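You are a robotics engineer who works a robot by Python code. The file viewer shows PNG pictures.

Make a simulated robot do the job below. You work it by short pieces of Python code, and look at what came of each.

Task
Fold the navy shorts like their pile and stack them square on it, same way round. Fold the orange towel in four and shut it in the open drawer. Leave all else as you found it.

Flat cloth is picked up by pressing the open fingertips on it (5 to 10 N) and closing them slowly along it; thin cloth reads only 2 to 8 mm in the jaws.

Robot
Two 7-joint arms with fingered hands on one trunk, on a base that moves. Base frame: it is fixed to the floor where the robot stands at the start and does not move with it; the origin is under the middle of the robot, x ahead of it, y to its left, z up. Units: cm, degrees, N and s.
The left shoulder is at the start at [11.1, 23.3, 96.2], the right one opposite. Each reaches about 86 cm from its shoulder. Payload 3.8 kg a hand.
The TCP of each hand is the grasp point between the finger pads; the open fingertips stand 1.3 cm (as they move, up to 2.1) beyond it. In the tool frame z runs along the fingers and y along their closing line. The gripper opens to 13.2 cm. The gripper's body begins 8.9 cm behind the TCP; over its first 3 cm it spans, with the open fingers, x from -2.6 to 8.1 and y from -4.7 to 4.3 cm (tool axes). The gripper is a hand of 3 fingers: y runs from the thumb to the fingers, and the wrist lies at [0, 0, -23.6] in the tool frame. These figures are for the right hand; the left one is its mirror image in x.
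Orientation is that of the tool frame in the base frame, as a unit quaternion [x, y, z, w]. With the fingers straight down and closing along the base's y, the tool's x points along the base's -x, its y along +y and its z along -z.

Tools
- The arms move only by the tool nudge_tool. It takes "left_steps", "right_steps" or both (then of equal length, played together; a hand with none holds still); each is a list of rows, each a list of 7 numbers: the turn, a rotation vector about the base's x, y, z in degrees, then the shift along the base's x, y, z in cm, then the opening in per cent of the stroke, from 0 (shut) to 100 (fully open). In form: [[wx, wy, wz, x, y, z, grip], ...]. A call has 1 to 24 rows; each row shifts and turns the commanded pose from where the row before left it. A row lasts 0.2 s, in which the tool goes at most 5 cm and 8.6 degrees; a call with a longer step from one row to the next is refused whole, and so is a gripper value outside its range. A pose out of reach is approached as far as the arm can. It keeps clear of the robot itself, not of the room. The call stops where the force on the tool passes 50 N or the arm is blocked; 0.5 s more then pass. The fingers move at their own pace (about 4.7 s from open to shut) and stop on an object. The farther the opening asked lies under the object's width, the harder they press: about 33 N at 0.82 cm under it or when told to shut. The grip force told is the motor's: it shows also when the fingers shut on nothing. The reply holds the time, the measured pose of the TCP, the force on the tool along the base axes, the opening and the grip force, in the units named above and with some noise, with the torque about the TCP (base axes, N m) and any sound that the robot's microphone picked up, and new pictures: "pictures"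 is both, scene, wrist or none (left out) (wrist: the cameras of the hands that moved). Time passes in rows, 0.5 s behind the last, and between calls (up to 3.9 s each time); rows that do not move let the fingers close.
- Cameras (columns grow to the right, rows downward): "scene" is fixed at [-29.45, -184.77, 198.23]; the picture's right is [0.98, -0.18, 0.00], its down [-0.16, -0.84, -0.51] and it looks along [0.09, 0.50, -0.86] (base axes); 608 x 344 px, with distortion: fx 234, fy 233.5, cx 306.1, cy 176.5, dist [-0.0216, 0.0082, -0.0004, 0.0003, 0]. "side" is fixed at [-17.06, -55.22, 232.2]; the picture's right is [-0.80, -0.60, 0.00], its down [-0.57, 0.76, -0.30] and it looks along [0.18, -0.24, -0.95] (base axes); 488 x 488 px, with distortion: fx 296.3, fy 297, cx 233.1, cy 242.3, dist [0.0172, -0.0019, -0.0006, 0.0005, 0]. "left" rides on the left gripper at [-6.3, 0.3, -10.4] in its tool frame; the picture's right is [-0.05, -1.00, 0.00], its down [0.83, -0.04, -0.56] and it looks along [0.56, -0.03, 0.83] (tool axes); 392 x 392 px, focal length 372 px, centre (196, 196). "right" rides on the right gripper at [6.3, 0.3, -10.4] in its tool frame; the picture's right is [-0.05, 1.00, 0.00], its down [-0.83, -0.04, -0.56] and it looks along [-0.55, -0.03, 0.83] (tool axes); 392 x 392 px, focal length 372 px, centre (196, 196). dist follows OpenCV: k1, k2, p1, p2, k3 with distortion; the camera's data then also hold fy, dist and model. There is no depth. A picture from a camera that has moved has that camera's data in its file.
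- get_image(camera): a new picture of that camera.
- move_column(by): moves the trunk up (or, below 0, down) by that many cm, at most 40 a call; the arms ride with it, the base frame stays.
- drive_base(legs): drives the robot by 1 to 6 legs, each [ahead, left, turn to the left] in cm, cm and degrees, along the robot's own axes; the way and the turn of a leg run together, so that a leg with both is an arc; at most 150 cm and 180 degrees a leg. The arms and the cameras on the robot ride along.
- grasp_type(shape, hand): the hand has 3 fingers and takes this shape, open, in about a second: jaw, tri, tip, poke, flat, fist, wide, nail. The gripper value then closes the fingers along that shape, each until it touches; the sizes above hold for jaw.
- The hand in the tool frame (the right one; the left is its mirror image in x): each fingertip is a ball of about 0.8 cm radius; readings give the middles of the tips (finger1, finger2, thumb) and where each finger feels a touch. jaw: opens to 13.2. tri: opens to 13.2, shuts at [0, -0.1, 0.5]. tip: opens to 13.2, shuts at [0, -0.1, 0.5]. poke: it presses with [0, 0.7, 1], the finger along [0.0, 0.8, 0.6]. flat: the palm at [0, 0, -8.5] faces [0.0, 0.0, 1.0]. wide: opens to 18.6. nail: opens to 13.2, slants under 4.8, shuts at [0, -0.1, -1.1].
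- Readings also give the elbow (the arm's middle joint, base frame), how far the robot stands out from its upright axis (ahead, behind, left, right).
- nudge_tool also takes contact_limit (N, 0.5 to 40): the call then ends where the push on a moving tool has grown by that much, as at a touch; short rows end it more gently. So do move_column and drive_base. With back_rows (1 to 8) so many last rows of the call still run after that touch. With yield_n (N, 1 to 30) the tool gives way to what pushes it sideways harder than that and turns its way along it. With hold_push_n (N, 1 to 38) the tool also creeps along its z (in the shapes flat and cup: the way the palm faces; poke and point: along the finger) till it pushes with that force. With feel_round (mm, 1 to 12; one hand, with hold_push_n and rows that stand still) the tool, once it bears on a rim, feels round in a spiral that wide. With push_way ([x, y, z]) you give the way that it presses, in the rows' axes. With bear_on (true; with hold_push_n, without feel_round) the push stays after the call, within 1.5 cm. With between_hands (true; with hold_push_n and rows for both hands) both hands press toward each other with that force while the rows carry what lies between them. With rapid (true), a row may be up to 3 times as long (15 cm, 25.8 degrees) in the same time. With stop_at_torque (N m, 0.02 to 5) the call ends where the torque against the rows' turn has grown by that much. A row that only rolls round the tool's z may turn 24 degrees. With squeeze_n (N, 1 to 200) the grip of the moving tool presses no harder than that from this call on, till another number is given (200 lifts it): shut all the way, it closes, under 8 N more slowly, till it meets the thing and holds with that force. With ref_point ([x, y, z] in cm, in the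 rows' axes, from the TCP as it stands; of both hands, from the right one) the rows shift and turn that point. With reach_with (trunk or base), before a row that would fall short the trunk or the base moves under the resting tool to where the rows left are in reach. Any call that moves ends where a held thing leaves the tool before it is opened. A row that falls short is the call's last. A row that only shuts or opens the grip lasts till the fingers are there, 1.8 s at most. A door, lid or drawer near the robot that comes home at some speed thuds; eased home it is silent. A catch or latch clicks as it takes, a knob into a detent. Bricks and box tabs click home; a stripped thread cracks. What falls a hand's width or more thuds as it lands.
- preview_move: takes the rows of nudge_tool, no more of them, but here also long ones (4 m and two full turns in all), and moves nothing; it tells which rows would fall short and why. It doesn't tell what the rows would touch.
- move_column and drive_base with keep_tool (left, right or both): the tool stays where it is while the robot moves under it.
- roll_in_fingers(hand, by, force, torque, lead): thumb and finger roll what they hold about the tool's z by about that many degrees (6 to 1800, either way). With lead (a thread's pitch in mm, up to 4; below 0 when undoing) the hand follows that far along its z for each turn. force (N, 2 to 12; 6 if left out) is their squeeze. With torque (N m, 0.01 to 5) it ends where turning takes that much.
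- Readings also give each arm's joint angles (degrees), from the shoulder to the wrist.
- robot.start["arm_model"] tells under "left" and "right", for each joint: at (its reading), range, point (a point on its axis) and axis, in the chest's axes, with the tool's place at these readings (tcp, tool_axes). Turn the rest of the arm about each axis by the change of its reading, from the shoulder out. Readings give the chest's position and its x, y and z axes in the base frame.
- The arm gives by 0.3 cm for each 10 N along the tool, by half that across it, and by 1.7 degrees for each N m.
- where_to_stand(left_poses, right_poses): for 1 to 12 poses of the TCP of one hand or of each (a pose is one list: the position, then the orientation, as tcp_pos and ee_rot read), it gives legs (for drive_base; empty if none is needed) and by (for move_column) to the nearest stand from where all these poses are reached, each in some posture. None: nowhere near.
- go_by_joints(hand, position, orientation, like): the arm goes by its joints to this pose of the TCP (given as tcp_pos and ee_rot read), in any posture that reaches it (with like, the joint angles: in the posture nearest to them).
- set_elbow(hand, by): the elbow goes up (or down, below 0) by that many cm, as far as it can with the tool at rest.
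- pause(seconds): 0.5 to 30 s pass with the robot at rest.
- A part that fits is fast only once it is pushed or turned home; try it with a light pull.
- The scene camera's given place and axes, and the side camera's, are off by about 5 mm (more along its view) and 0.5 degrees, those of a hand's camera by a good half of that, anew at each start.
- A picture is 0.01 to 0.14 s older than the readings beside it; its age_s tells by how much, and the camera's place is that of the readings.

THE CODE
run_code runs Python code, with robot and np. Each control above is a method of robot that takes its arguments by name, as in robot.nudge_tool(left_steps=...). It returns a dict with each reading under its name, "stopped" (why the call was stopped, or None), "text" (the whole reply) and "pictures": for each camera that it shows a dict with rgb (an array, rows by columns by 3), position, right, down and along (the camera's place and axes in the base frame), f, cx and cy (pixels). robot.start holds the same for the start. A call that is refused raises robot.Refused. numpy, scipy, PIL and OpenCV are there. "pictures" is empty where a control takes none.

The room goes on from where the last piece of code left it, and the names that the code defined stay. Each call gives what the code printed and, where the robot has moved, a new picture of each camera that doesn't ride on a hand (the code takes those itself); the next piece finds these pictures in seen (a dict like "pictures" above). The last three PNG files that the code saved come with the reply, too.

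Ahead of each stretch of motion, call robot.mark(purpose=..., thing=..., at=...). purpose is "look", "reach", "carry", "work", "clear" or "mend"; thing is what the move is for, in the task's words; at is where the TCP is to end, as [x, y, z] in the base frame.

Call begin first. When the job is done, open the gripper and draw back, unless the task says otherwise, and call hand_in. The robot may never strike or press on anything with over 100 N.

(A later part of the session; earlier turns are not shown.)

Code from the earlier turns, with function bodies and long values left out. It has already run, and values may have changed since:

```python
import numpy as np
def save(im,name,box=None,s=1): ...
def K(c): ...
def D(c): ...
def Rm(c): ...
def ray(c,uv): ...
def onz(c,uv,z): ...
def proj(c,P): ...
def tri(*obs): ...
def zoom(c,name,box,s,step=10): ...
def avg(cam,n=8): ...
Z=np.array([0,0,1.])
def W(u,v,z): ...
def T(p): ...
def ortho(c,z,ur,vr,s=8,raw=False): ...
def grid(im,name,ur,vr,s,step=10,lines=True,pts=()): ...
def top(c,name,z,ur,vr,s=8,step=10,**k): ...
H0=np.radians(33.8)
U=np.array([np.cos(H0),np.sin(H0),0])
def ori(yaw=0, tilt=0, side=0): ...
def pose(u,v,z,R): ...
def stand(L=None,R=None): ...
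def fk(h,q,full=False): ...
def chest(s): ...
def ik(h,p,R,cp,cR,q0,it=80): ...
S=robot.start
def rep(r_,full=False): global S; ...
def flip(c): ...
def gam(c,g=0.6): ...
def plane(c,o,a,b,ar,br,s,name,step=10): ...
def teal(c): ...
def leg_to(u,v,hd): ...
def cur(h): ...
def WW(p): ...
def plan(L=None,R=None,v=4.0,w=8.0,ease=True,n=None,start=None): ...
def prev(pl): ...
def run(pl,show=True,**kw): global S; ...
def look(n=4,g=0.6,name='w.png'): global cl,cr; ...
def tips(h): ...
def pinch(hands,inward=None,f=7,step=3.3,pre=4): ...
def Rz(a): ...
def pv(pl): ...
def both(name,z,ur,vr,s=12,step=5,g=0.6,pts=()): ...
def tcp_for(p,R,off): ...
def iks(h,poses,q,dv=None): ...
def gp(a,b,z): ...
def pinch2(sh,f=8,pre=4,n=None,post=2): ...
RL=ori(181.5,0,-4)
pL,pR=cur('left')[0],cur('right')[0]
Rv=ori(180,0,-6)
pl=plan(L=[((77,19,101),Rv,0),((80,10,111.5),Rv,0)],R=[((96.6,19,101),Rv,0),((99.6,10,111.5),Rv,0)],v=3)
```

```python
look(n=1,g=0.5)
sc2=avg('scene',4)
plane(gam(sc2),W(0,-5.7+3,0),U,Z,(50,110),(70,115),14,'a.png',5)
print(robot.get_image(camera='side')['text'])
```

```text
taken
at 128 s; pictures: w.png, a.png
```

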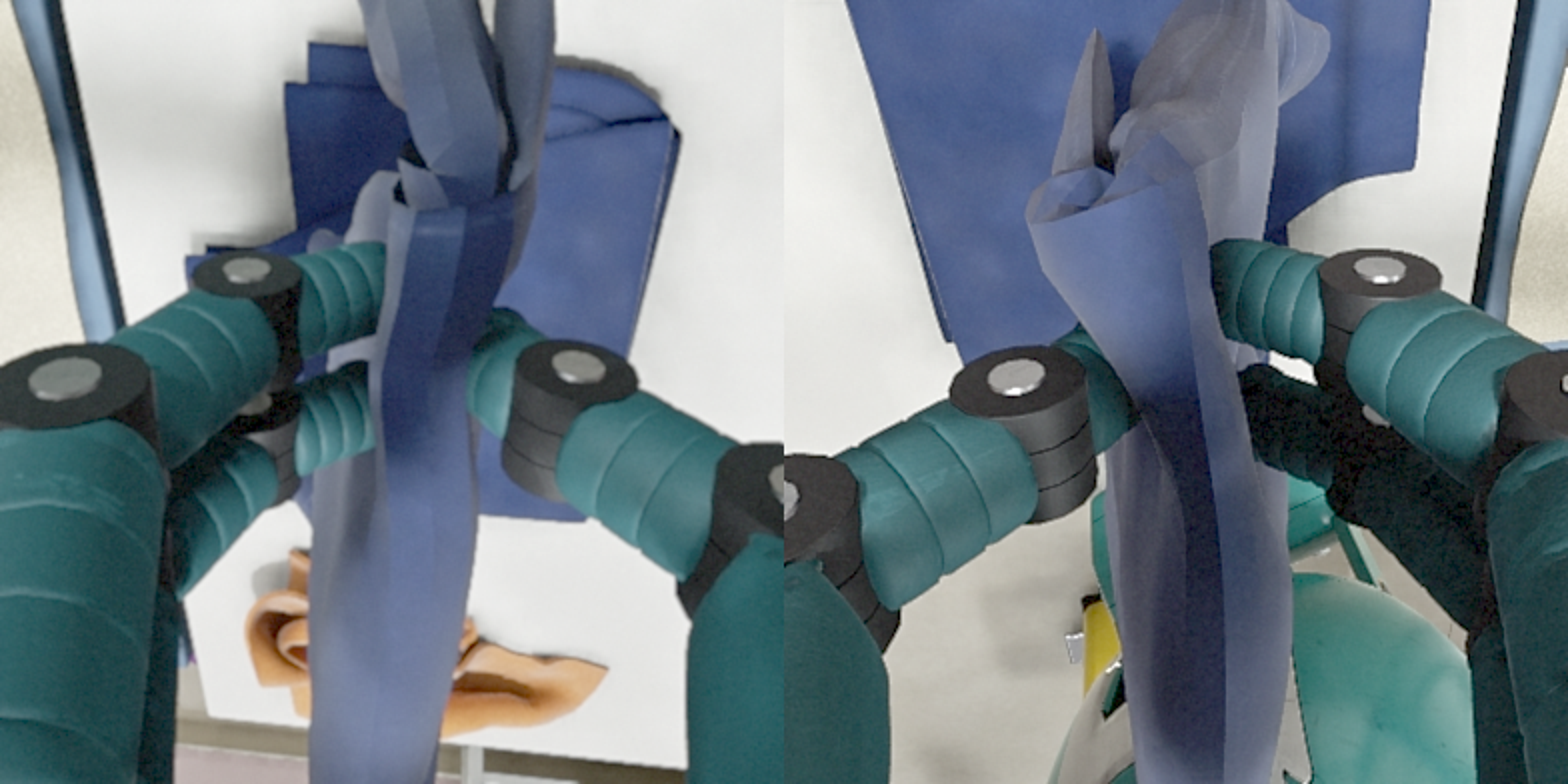

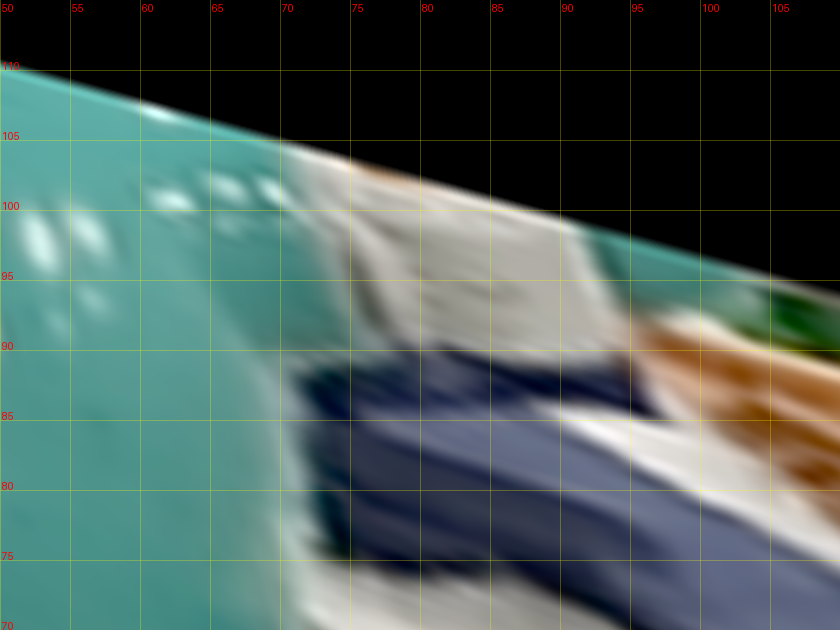

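```python
both('',82.8,(62,106),(-30,15),18,2,g=0.5)
def lay(v0=-24.5):
    R1=ori(180,0,-15);R2=ori(180,0,-28);R3=ori(180,0,-35)
    return plan(L=[((74.8,v0+1.5,111),R1,0),((74.8,v0+1.5,108),R1,0),((74.8,-10,96.5),R2,0),((74.8,2.4,85.3),R3,0)],
                R=[((94.4,v0+1.2,111),R1,0),((94.4,v0+1.2,108),R1,0),((94.4,-10.3,96.5),R2,0),((94.4,2.1,85.3),R3,0)],v=2.5)
pv(lay())
```

```text
25 every row is in reach
at 128 s; pictures: scene, side, ol.png, or.png
```

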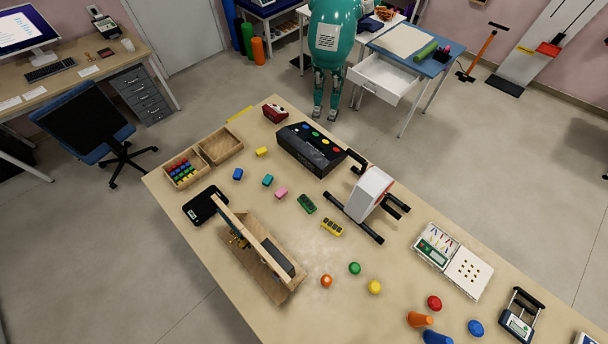

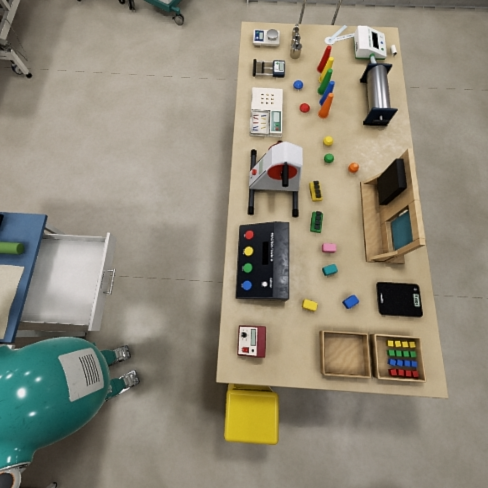

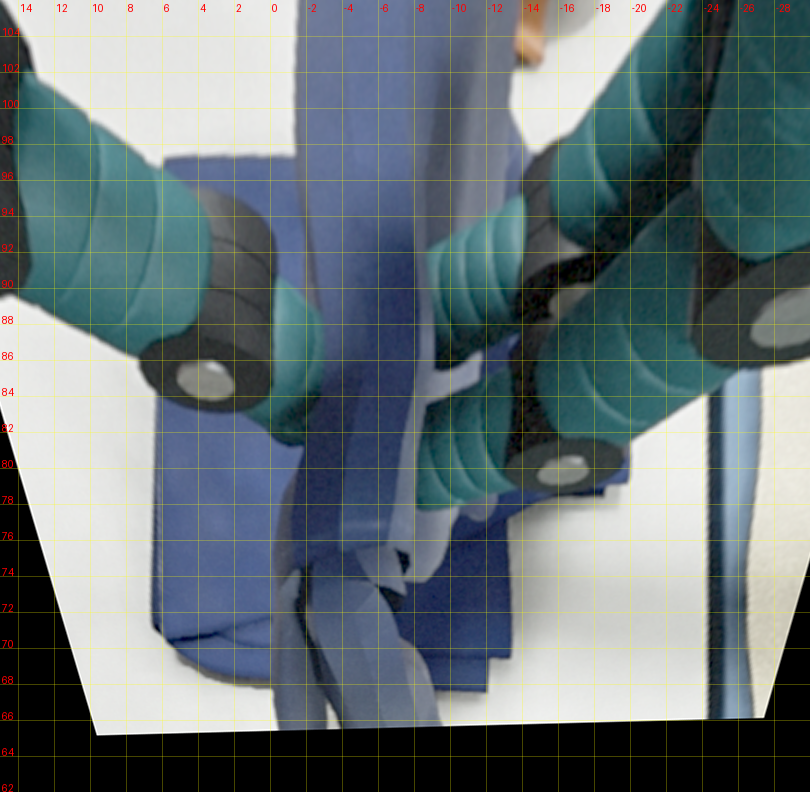

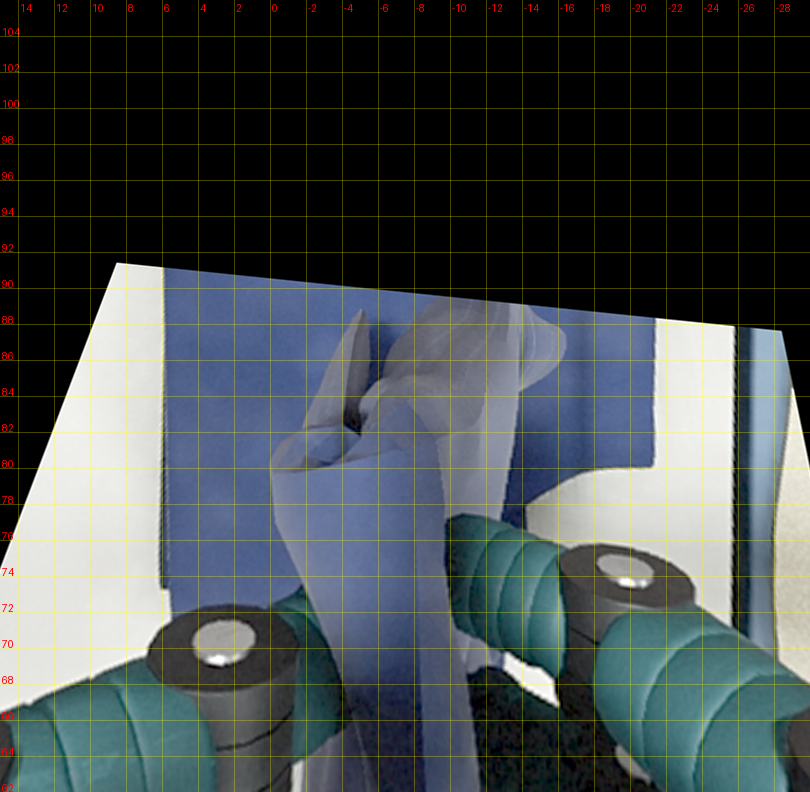

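```python
R1=ori(180,0,-12);R2=ori(180,0,-24);R3=ori(180,0,-30)
pl1=plan(L=[((74.8,-22.8,110.5),R1,0)],R=[((94.4,-23.2,110.5),R1,0)],v=2.2)
if pv(pl1):
    run(pl1,show=False)
    pl=plan(L=[((74.8,-21.5,107.5),R1,0),((74.8,-9.5,96.5),R2,0),((74.8,2.6,85.6),R3,0)],
            R=[((94.4,-21.9,107.5),R1,0),((94.4,-9.9,96.5),R2,0),((94.4,2.1,85.6),R3,0)],v=2.2)
    if pv(pl):
        run(pl);look(n=2,g=0.5)
        sc2=avg('scene');zoom(gam(sc2),'a.png',(310,0,410,50),10)
```

```text
11 every row is in reach
18 every row is in reach
l [74.7  2.6 85.6] z [ 0.   -0.5  -0.86] y [ 0.01 -0.86  0.5 ] F [ 1.  -0.1  0.4] gap 0.85 32.7 q [118, 36, -106, 94, -48, 41, 120] el [ 55.  32. 120.]
r [94.4  2.  85.6] z [ 0.01 -0.5  -0.87] y [-0.   -0.87  0.5 ] F [-0.2  0.5  1.3] gap 1.36 32.9 q [107, 26, -97, 43, -86, 101, -25] el [ 79. -11. 113.]
t 134.7 base [34.1 -9.3] 28.3 chest [ 35.9  -8.1 113.4] bow 19 travel [-43.0, 5.2] out [70.0, 28.0, 33.0, 31.0]
["left joints allow a turn about the tool's z of: [300.0, -110.0]", "right joints allow a turn about the tool's z of: [200.0, -140.0]"]
at 135 s; pictures: scene, side, w.png, a.png
```

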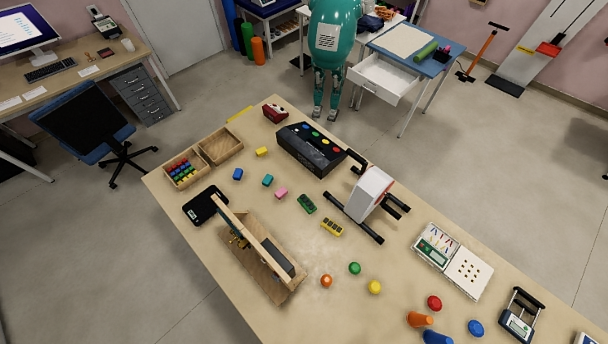

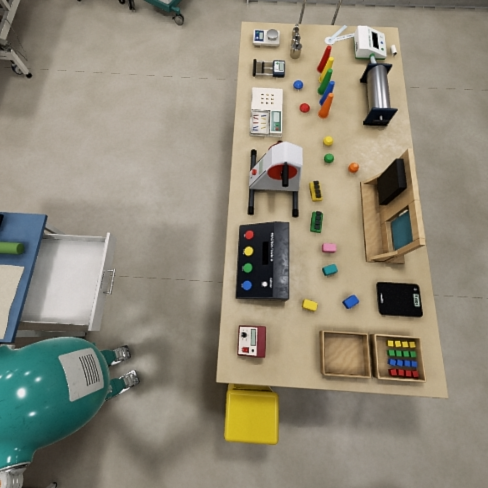

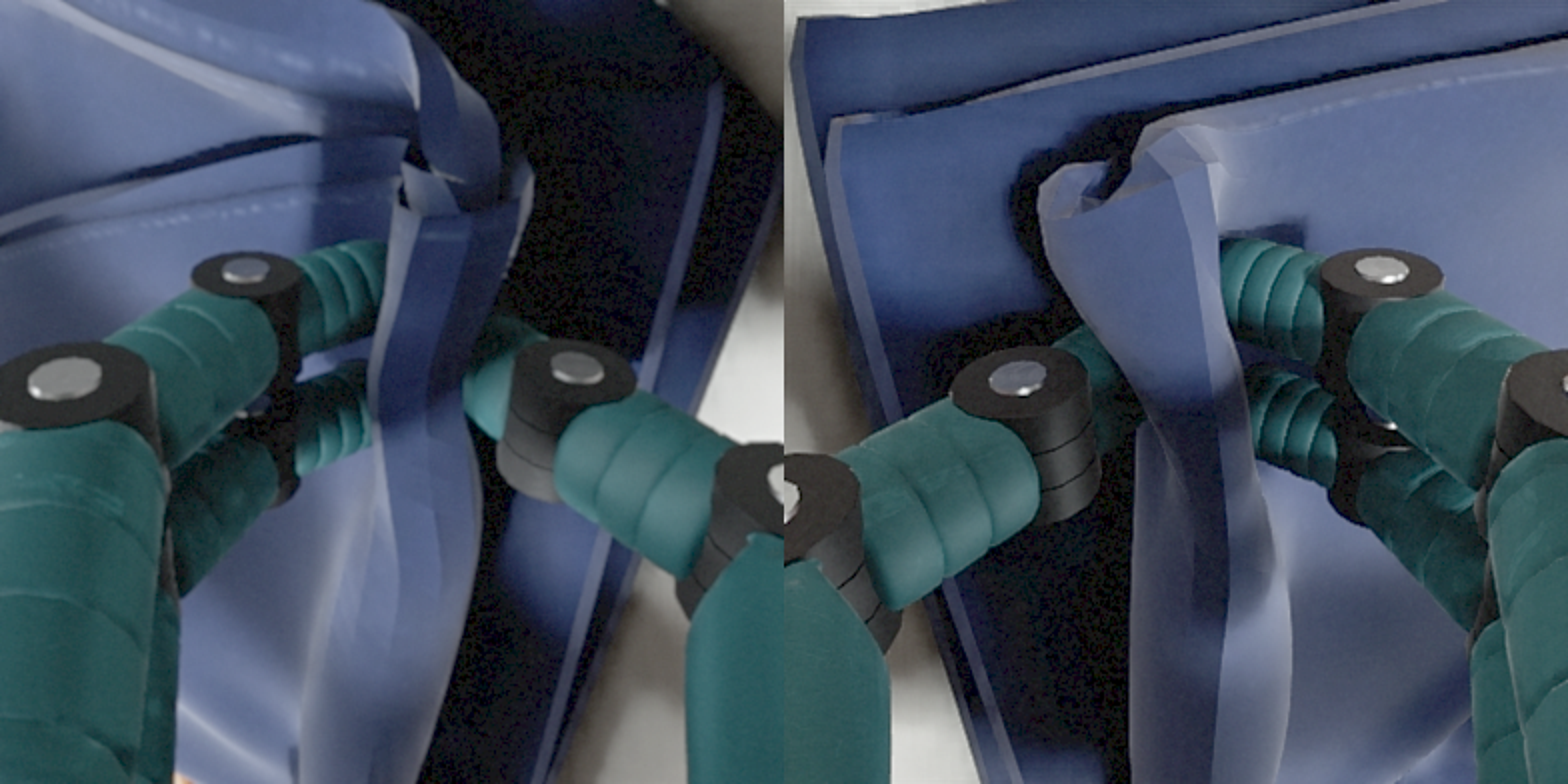

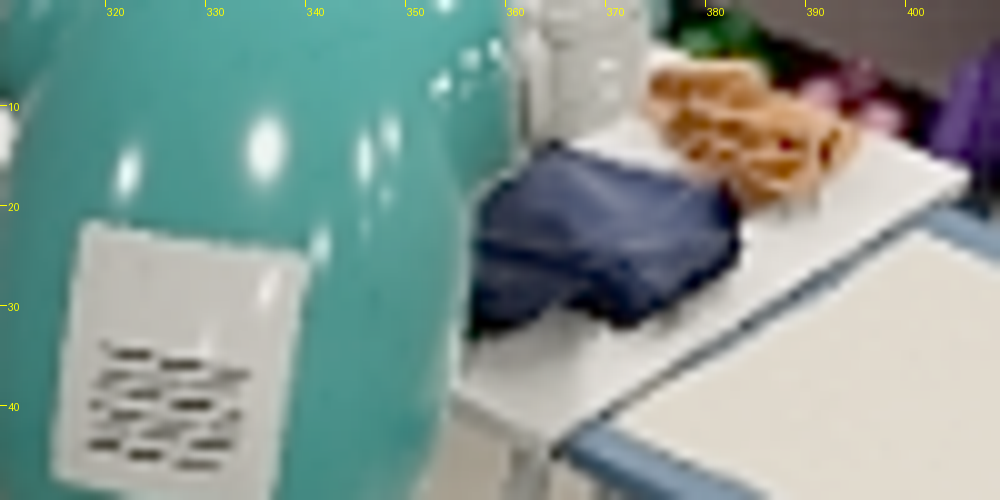

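```python
robot.mark(purpose='clear',thing='navy shorts',at=list(W(98,-8,114)))
Ra=ori(180,0,-14);Rb=ori(180,0,-8)
pl=plan(L=[((74.8,4.2,86),Ra,26),((74.8,6.8,87.3),Rb,38),((73,5,96),ori(180,0,-3),60),((71,-3,108),ori(176,0),85)],
        R=[((94.4,3.7,86),Ra,26),((94.4,6.3,87.3),Rb,38),((96,4,97),ori(180,8,-3),60),((99,-8,115),ori(180,28),85)],v=3.6)
if pv(pl):
    run(pl);look(g=0.6)
    both('',83.5,(62,135),(-30,20),12,2,g=0.6)
```

```text
19 every row is in reach
l [ 71.   -2.9 108. ] z [ 0.    0.01 -1.  ] y [-0.07 -1.   -0.01] F [-0.1  0.4  0.2] gap 11.06 0.1 q [156, 25, -103, 89, -40, 73, 137] el [ 51.  18. 138.]
r [ 99.   -7.9 115. ] z [ 0.46  0.   -0.89] y [ 0. -1. -0.] F [ 0.4 -0.1 -0.2] gap 11.11 0.0 q [131, 76, -85, 94, -91, 93, -17] el [ 79. -35. 129.]
t 139.5 base [34.1 -9.3] 28.3 chest [ 35.9  -8.  113.3] bow 19 travel [-43.0, 5.2] out [62.0, 28.0, 30.0, 52.0]
["left joints allow a turn about the tool's z of: [330.0, -50.0]", "right joints allow a turn about the tool's z of: [190.0, -150.0]"]
at 139 s; pictures: scene, side, w.png, ol.png, or.png
```

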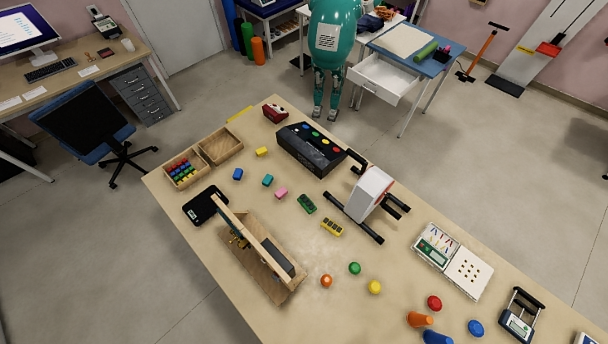

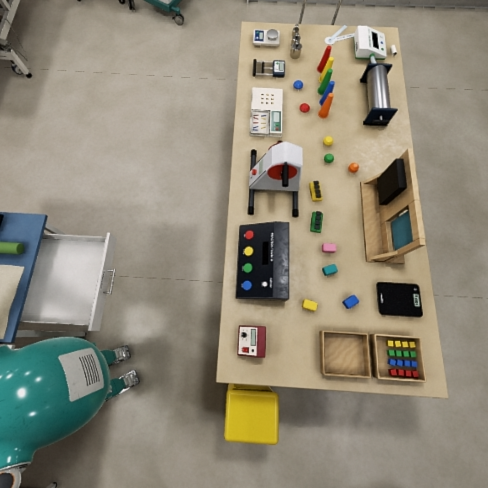

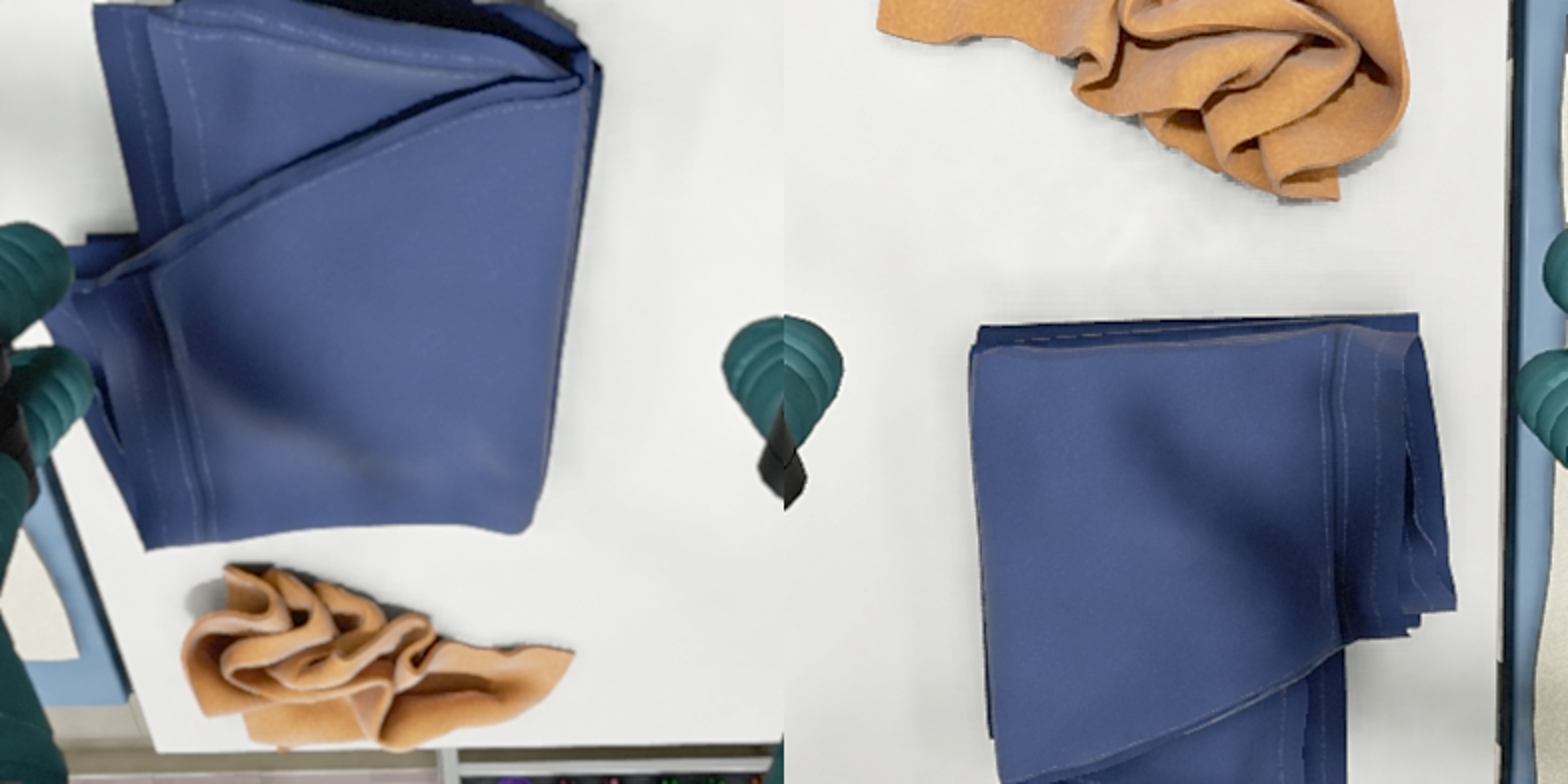

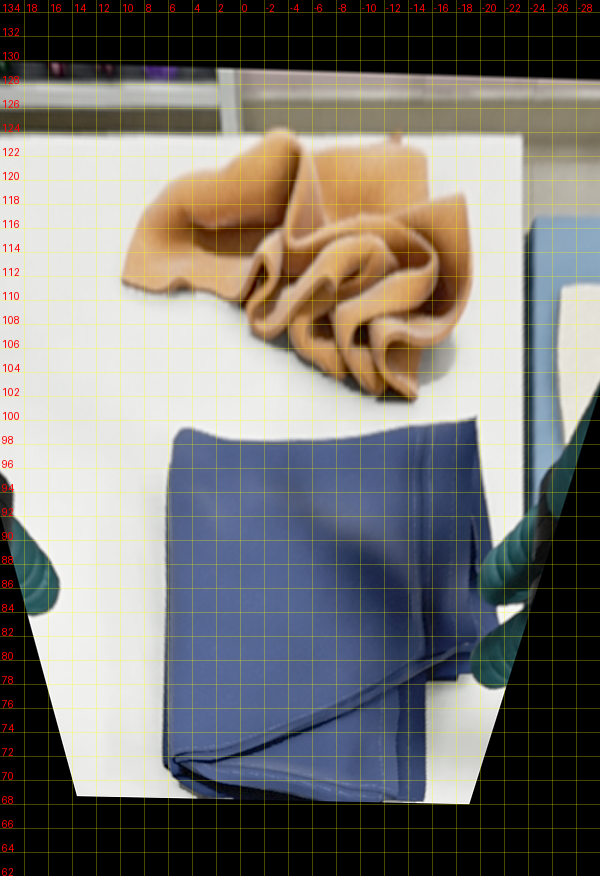

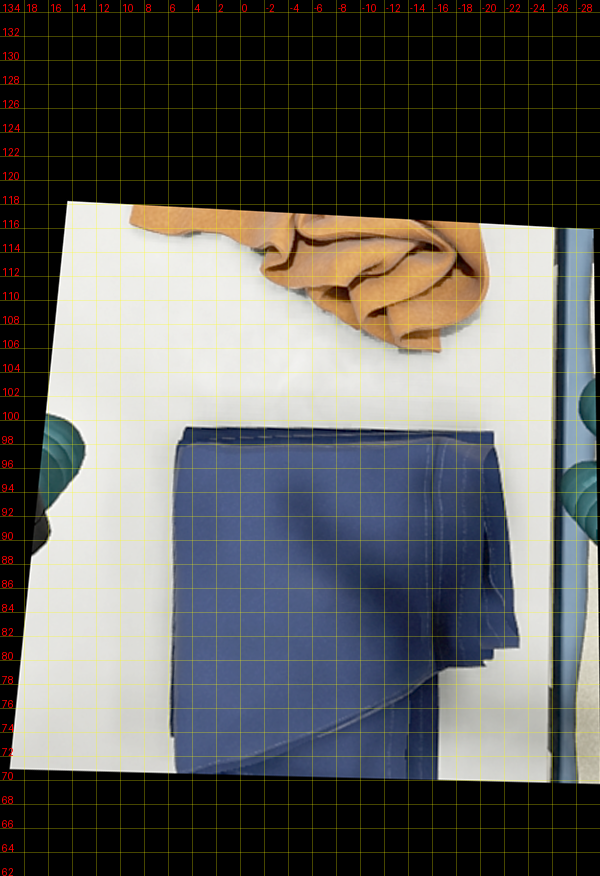

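```python
cl=avg('left',12);cr=avg('right',12);tl0,tr0=cl,cr
zoom(flip(cl),'a.png',(90,0,310,120),6)
zoom(cr,'b.png',(30,0,330,120),4)
```

```text
at 139 s; pictures: a.png, b.png
```

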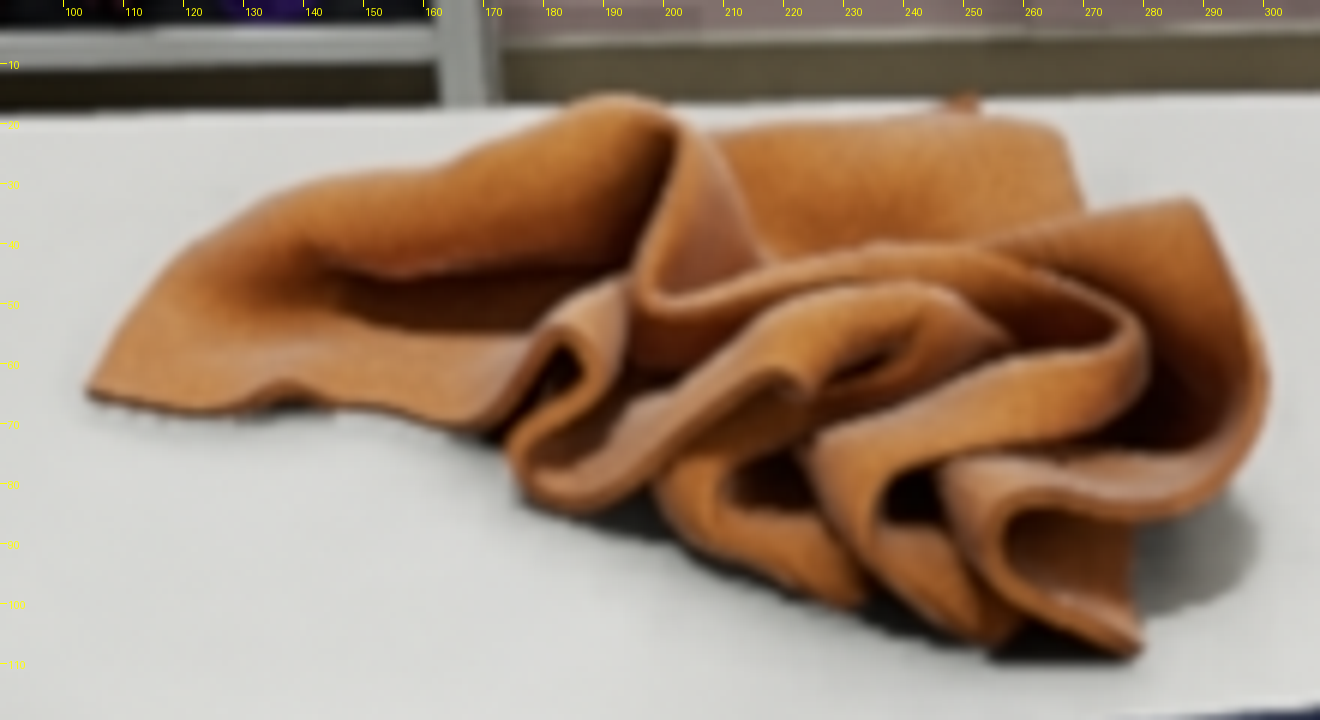

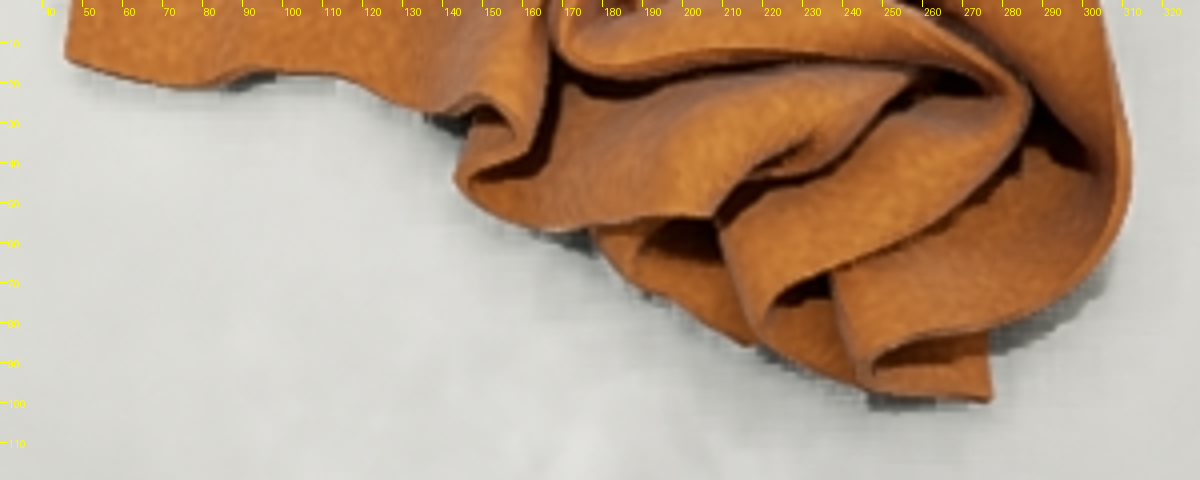

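```python
robot.mark(purpose='reach',thing='orange towel',at=list(W(107,-15,83)))
pl=plan(R=[((114,-7,107),ori(180,36),90)],v=4)
if pv(pl):
    run(pl);cr=avg('right',12);tr1=cr
    zoom(gam(cr,0.8),'a.png',(0,0,392,392),3,20)
    top(gam(cr,0.8),'b.png',82,(100,134),(-26,14),28,2,lines=False)
```

```text
6 every row is in reach
l [ 71.  -3. 108.] z [ 0.    0.01 -1.  ] y [-0.07 -1.   -0.01] F [-0.4 -0.1  0.1] gap 11.09 0.1 q [156, 25, -103, 89, -40, 73, 137] el [ 51.  18. 138.]
r [114.  -7. 107.] z [ 0.59 -0.   -0.81] y [ 0. -1.  0.] F [ 0.4 -0.1 -0.2] gap 11.78 0.0 q [118, 66, -88, 70, -104, 74, -29] el [ 82. -30. 124.]
t 141.2 base [34.1 -9.3] 28.3 chest [ 35.9  -8.  113.3] bow 19 travel [-43.0, 5.2] out [76.0, 28.0, 30.0, 49.0]
["right joints allow a turn about the tool's z of: [200.0, -140.0]"]
at 141 s; pictures: scene, side, a.png, b.png
```

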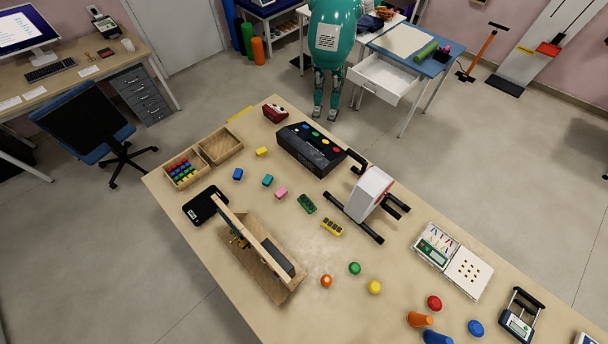

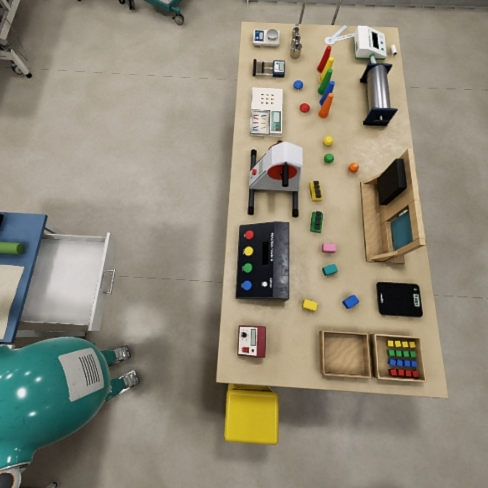

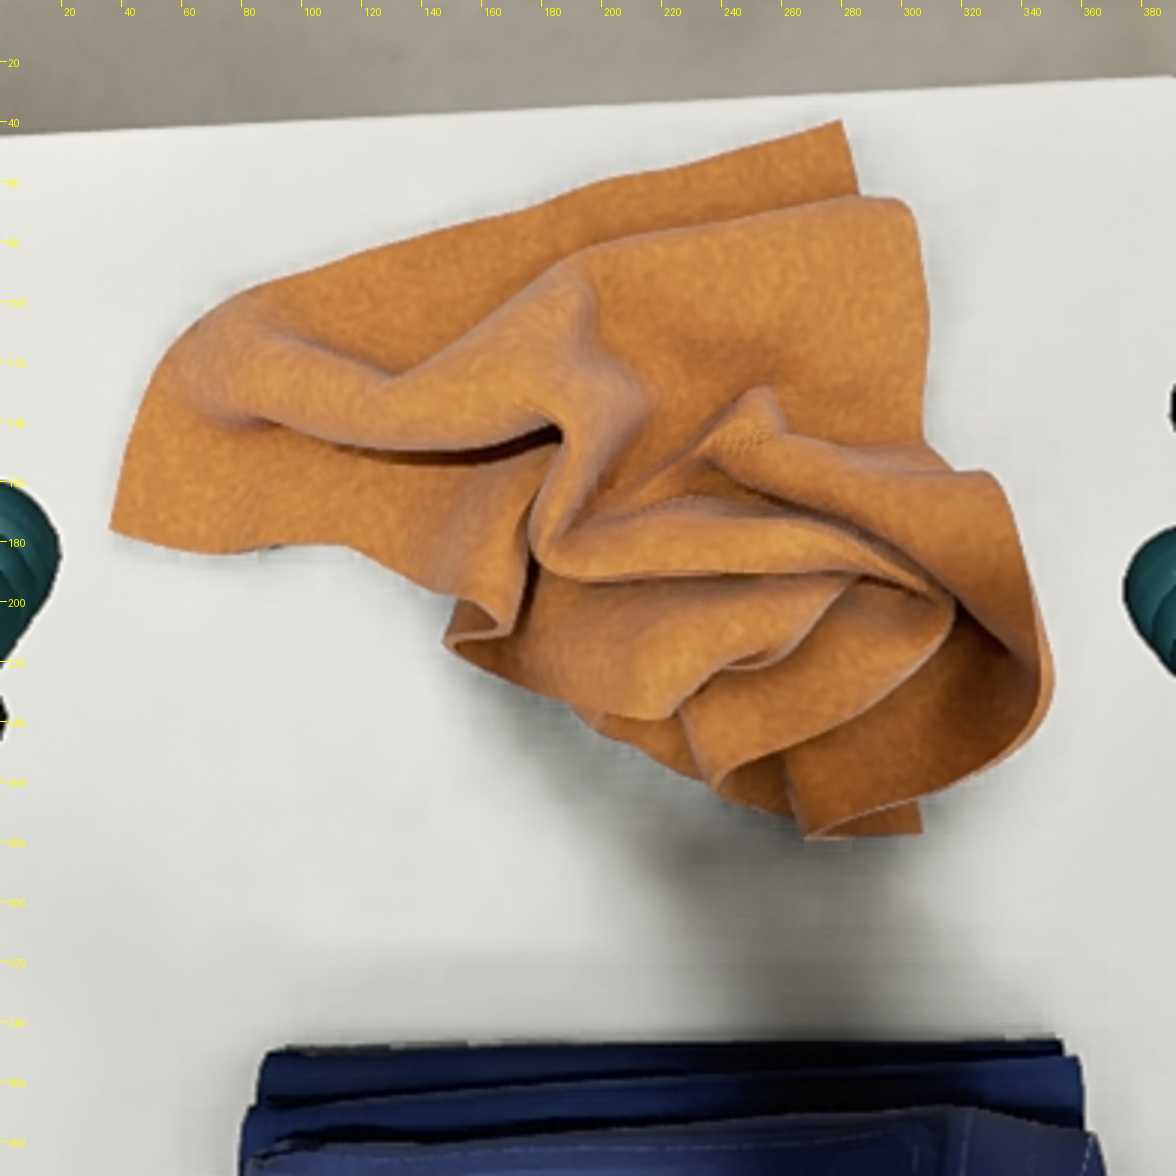

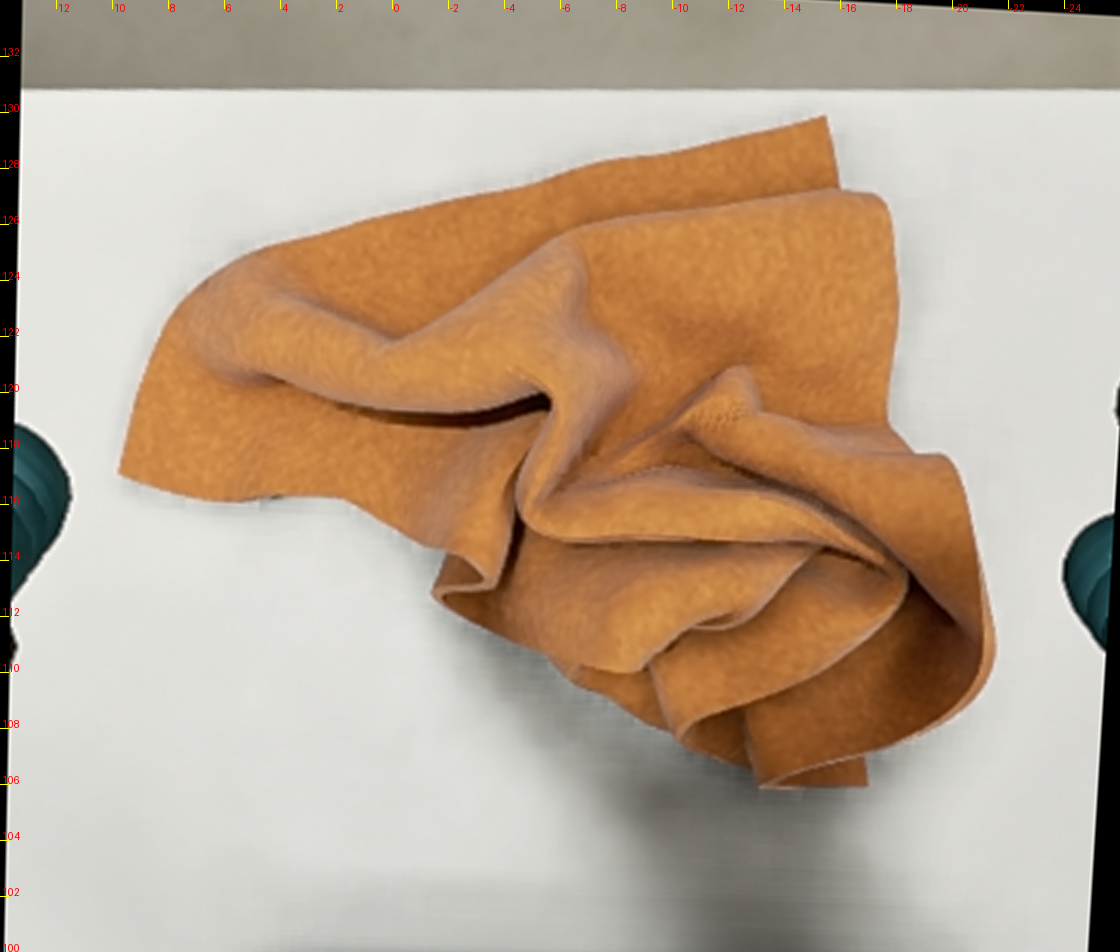

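```python
tlf=flip(tl0)
for n,a,b in (('A',(36.5,175.5),(104,64.5)),('D',(280,40),(251,15.5)),('ridge',(302,67),(265,22)),('C',(307,277),(279,108))):
    p,res=tri((tr1,a),(tlf,b));print(n,T(p).round(1),res)
robot.mark(purpose='reach',thing='orange towel',at=list(W(127.5,-13.5,81.6)))
rep(robot.drive_base(legs=[leg_to(48.5,-2,40)],keep_tool='right'))
pl=plan(R=[((124,-14,99),ori(135,14),55),((126.5,-15,90),ori(101,3),28)],v=4)
if pv(pl):
    run(pl);cr=avg('right',8);tr2=cr
    zoom(gam(cr,0.8),'a.png',(0,0,392,392),3,20)
    top(gam(cr,0.8),'b.png',80.5,(116,134),(-22,2),36,2,pts=tips('right'))
```

```text
A [117.6  11.3  79.1] [0.21 0.21]
D [131.  -15.2  79.5] [0.82 0.82]
ridge [127.5 -17.3  80.2] [0.77 0.77]
C [105.7 -16.6  80. ] [0.81 0.81]
STOPPED stopped in leg 1: the robot was blocked (the scanner: something stands in the base's way); the commanded pose is now the measured one
l [ 75.1   1.1 108. ] z [ 0.    0.01 -1.  ] y [-0.01 -1.   -0.01] F [ 0.  -0.1  0.2] gap 11.09 0.0 q [156, 25, -103, 89, -40, 72, 137] el [ 54.  21. 139.]
r [114.1  -7.1 107. ] z [ 0.59 -0.   -0.81] y [-0. -1.  0.] F [ 0.4 -0.4 -0.5] gap 11.78 0.0 q [118, 79, -89, 90, -105, 77, -20] el [ 86. -33. 125.]
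t 145.1 base [38.7 -7.5] 31.6 chest [ 40.3  -6.  113.4] bow 19 travel [-43.1, 5.1] out [70.0, 28.0, 30.0, 54.0]
['stops so far: 1', "stopped in leg 1: the robot was blocked (the scanner: something stands in the base's way); the commanded pose is now the measured one"]
13 right hand would fall short: row 8, 9, 10, 11, 12, 13 (row 8: the arm is stretched; short by 1.5 cm and 6.0 degrees; no clear posture reaches the last pose from here; it does with the base 20.0 cm ahead and 0.0 to the left; it does with the tool turned by [21.0, -21.0, 0.0] degrees about the base axes)
at 145 s; pictures: scene, side
```

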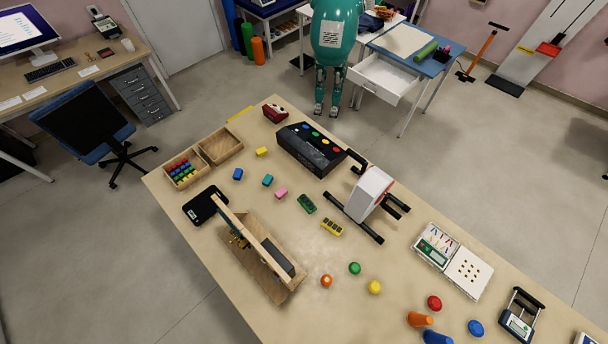

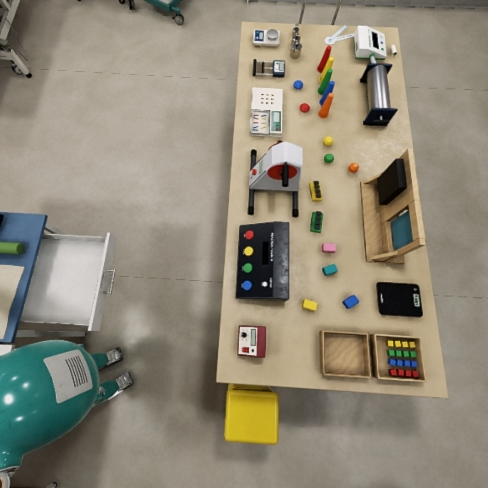

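```python
def legs_to(*pts):
    global S
    keep=S;out=[]
    for u,v,hd in pts:
        out.append(leg_to(u,v,hd));S=dict(S);p=W(u,v,0);S['robot x, y, heading']=[p[0],p[1],hd+np.degrees(H0)]
    S=keep;return out
r_=robot.drive_base(legs=legs_to((40.5,1,35),(48.5,6,40)),keep_tool='right');rep(r_)
pl=plan(R=[((124,-14,99),ori(135,14),55),((126.5,-15,90),ori(101,3),28)],v=4)
if not r_['stopped'] and pv(pl):
    run(pl);cr=avg('right',8);tr2=cr
    zoom(gam(cr,0.8),'a.png',(0,0,392,392),3,20)
    top(gam(cr,0.8),'b.png',80.5,(116,134),(-22,2),36,2,pts=tips('right'))
```

```text
l [ 83.3  19.8 108. ] z [ 0.    0.01 -1.  ] y [ 0.13 -0.99 -0.  ] F [-0.1  0.2  0.5] gap 11.09 0.2 q [156, 25, -103, 89, -40, 72, 137] el [ 60.  37. 138.]
r [114.   -7.3 107. ] z [ 0.59 -0.   -0.81] y [ 0. -1.  0.] F [ 0.5 -0.1 -0.3] gap 11.78 0.0 q [117, 124, -87, 126, -104, 80, -21] el [ 86. -33. 123.]
t 149.8 base [48.5  6.7] 39.8 chest [ 50.    7.6 113.4] bow 19 travel [-43.0, 5.1] out [48.0, 28.0, 30.0, 62.0]
['stops so far: 1']
13 every row is in reach
l [ 83.3  19.8 108. ] z [ 0.    0.01 -1.  ] y [ 0.13 -0.99 -0.  ] F [0.  0.  0.4] gap 11.09 0.0 q [156, 25, -103, 89, -40, 72, 137] el [ 60.  37. 138.]
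r [126.5 -14.9  89.9] z [ 0.06  0.   -1.  ] y [-0.98 -0.19 -0.06] F [0.1 0.2 0. ] gap 3.4 0.0 q [99, 94, -104, 58, -64, 71, 9] el [ 97. -22. 120.]
t 152.8 base [48.5  6.7] 39.8 chest [ 50.    7.6 113.4] bow 19 travel [-43.0, 5.1] out [53.0, 28.0, 30.0, 74.0]
["right joints allow a turn about the tool's z of: [160.0, -180.0]", 'stops so far: 1']
at 153 s; pictures: scene, side, a.png, b.png
```

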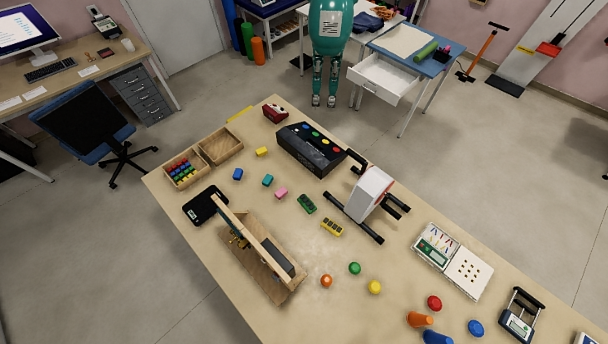

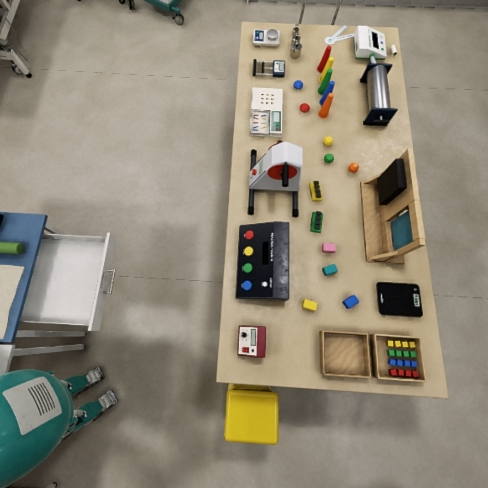

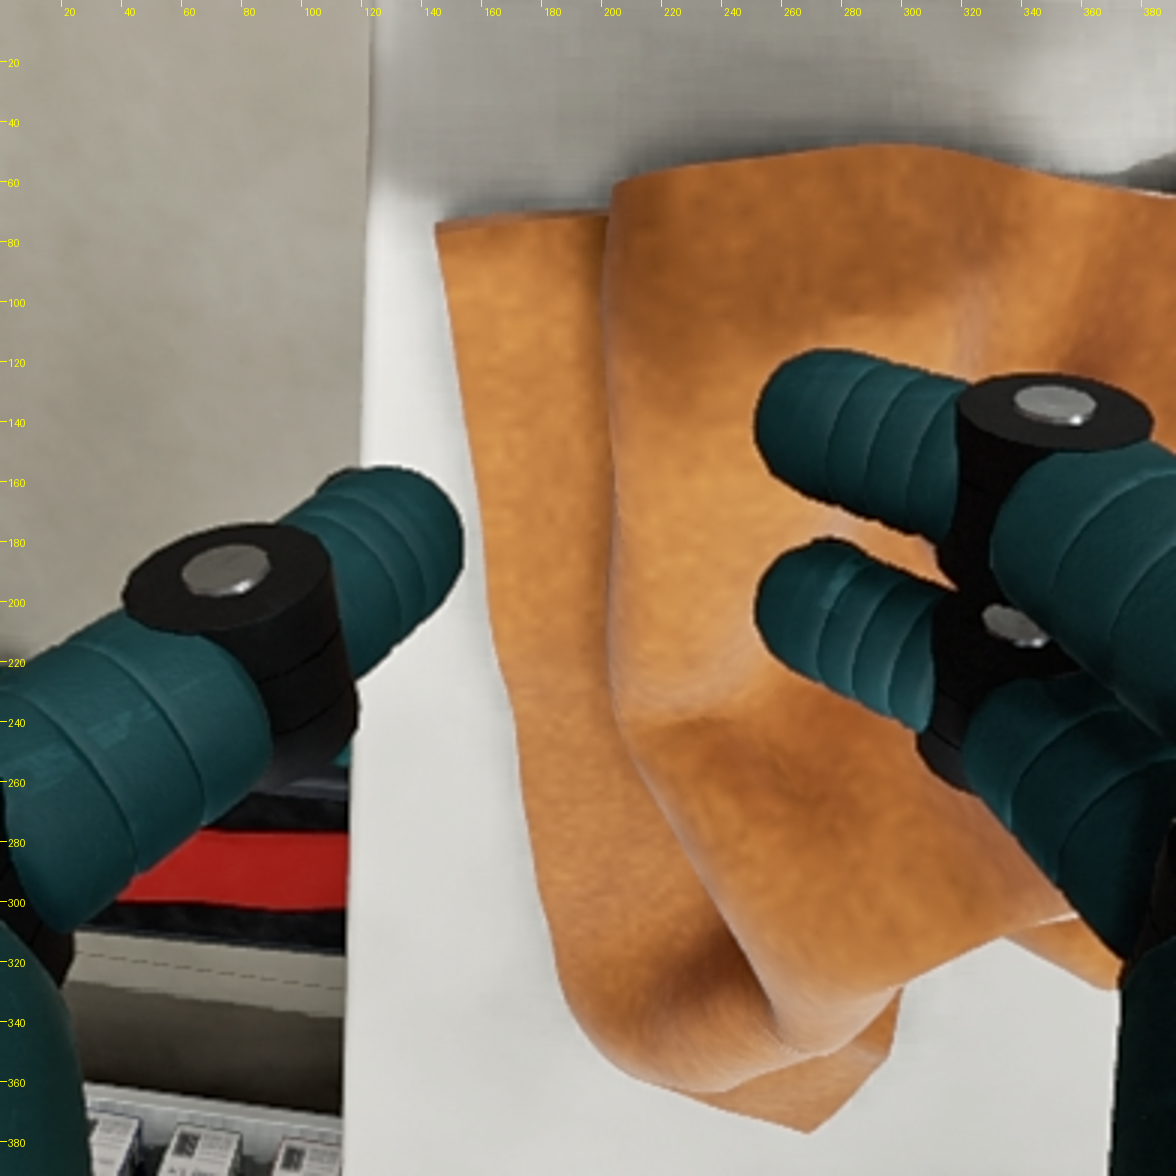

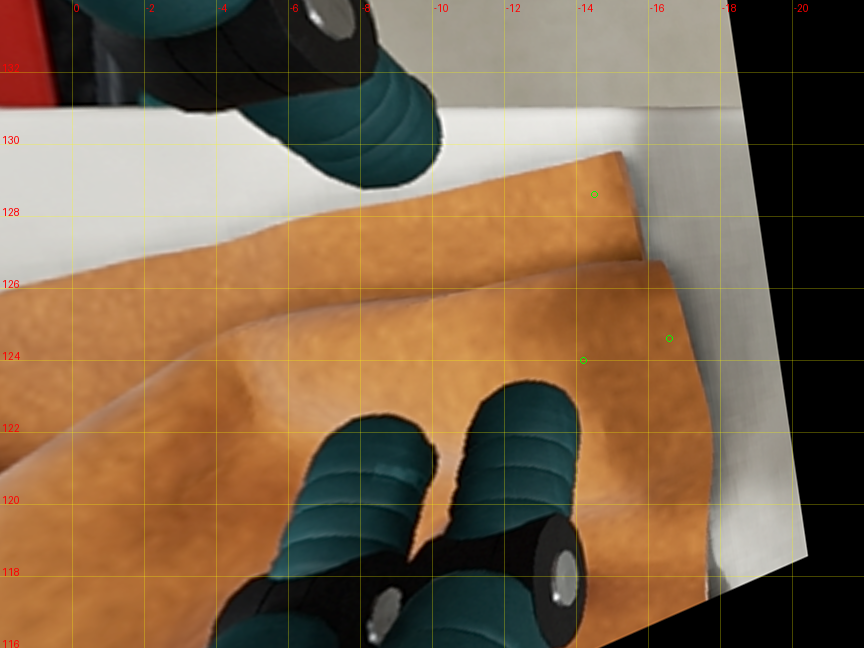

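```python
for n,a,b in (('A',(36.5,175.5),(269,376.5)),('D',(279.5,39.5),(144.5,74)),('ridge',(302.5,67),(204,61))):
    p,res=tri((tr1,a),(tr2,b));print(n,T(p).round(1),res)
for u in (128,128.5,129):
    print(u);pv(plan(R=[((u,-13,81.5),ori(101,0),10)],v=3))
```

```text
A [117.  10.  81.] [0.26 0.26]
D [129.8 -15.5  81.9] [0.18 0.18]
ridge [126.7 -17.2  83.3] [0.18 0.18]
128
5 every row is in reach
128.5
5 every row is in reach
129
5 every row is in reach
at 153 s; pictures: scene, side
```

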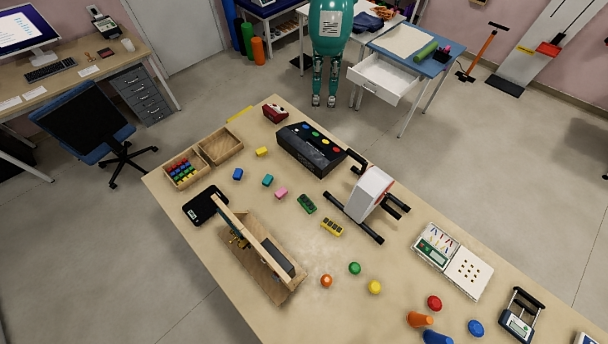

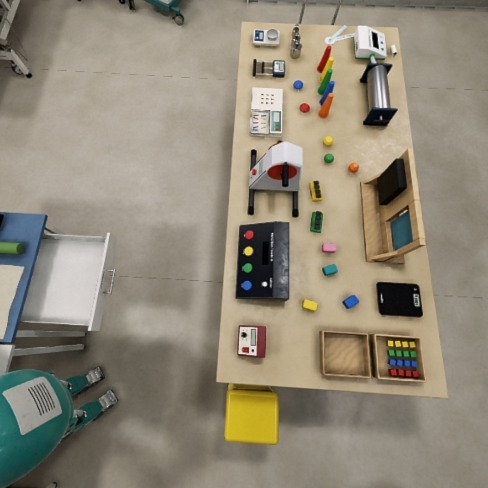

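```python
Rd=ori(101,-1.0);yv=T(Rd.apply([0,1,0]));yv[2]=0
p1=np.array([128.9,-12.7,82.3])
pl=plan(R=[(p1+[0,-0.3,3.5],Rd,11),(p1,Rd,11),(p1+yv*1.3,Rd,30)],v=1.6)
if pv(pl):
    run(pl);cr=avg('right',6);print(tips('right'))
    zoom(gam(cr,0.7),'a.png',(0,0,392,392),3,20)
    top(gam(cr,0.7),'b.png',81,(118,134),(-20,-2),36,2,pts=tips('right'))
```

```text
11 every row is in reach
l [ 83.3  19.8 108. ] z [ 0.    0.01 -1.  ] y [ 0.13 -0.99 -0.01] F [-0.1 -0.1  0.4] gap 11.09 0.0 q [156, 25, -103, 89, -40, 72, 137] el [ 60.  37. 138.]
r [127.6 -13.   82.3] z [-0.02 -0.   -1.  ] y [-0.98 -0.19  0.02] F [0.4 0.2 0.3] gap 3.84 0.1 q [87, 81, -102, 40, -55, 71, 1] el [100. -17. 115.]
t 155.4 base [48.5  6.7] 39.8 chest [ 50.    7.6 113.4] bow 19 travel [-43.0, 5.1] out [55.0, 28.0, 30.0, 74.0]
["right joints allow a turn about the tool's z of: [180.0, -170.0]", 'stops so far: 1']
[[125.  -14.8  81.8]
 [124.7 -12.3  81.9]
 [130.3 -12.4  81.9]]
at 155 s; pictures: scene, side, a.png, b.png
```

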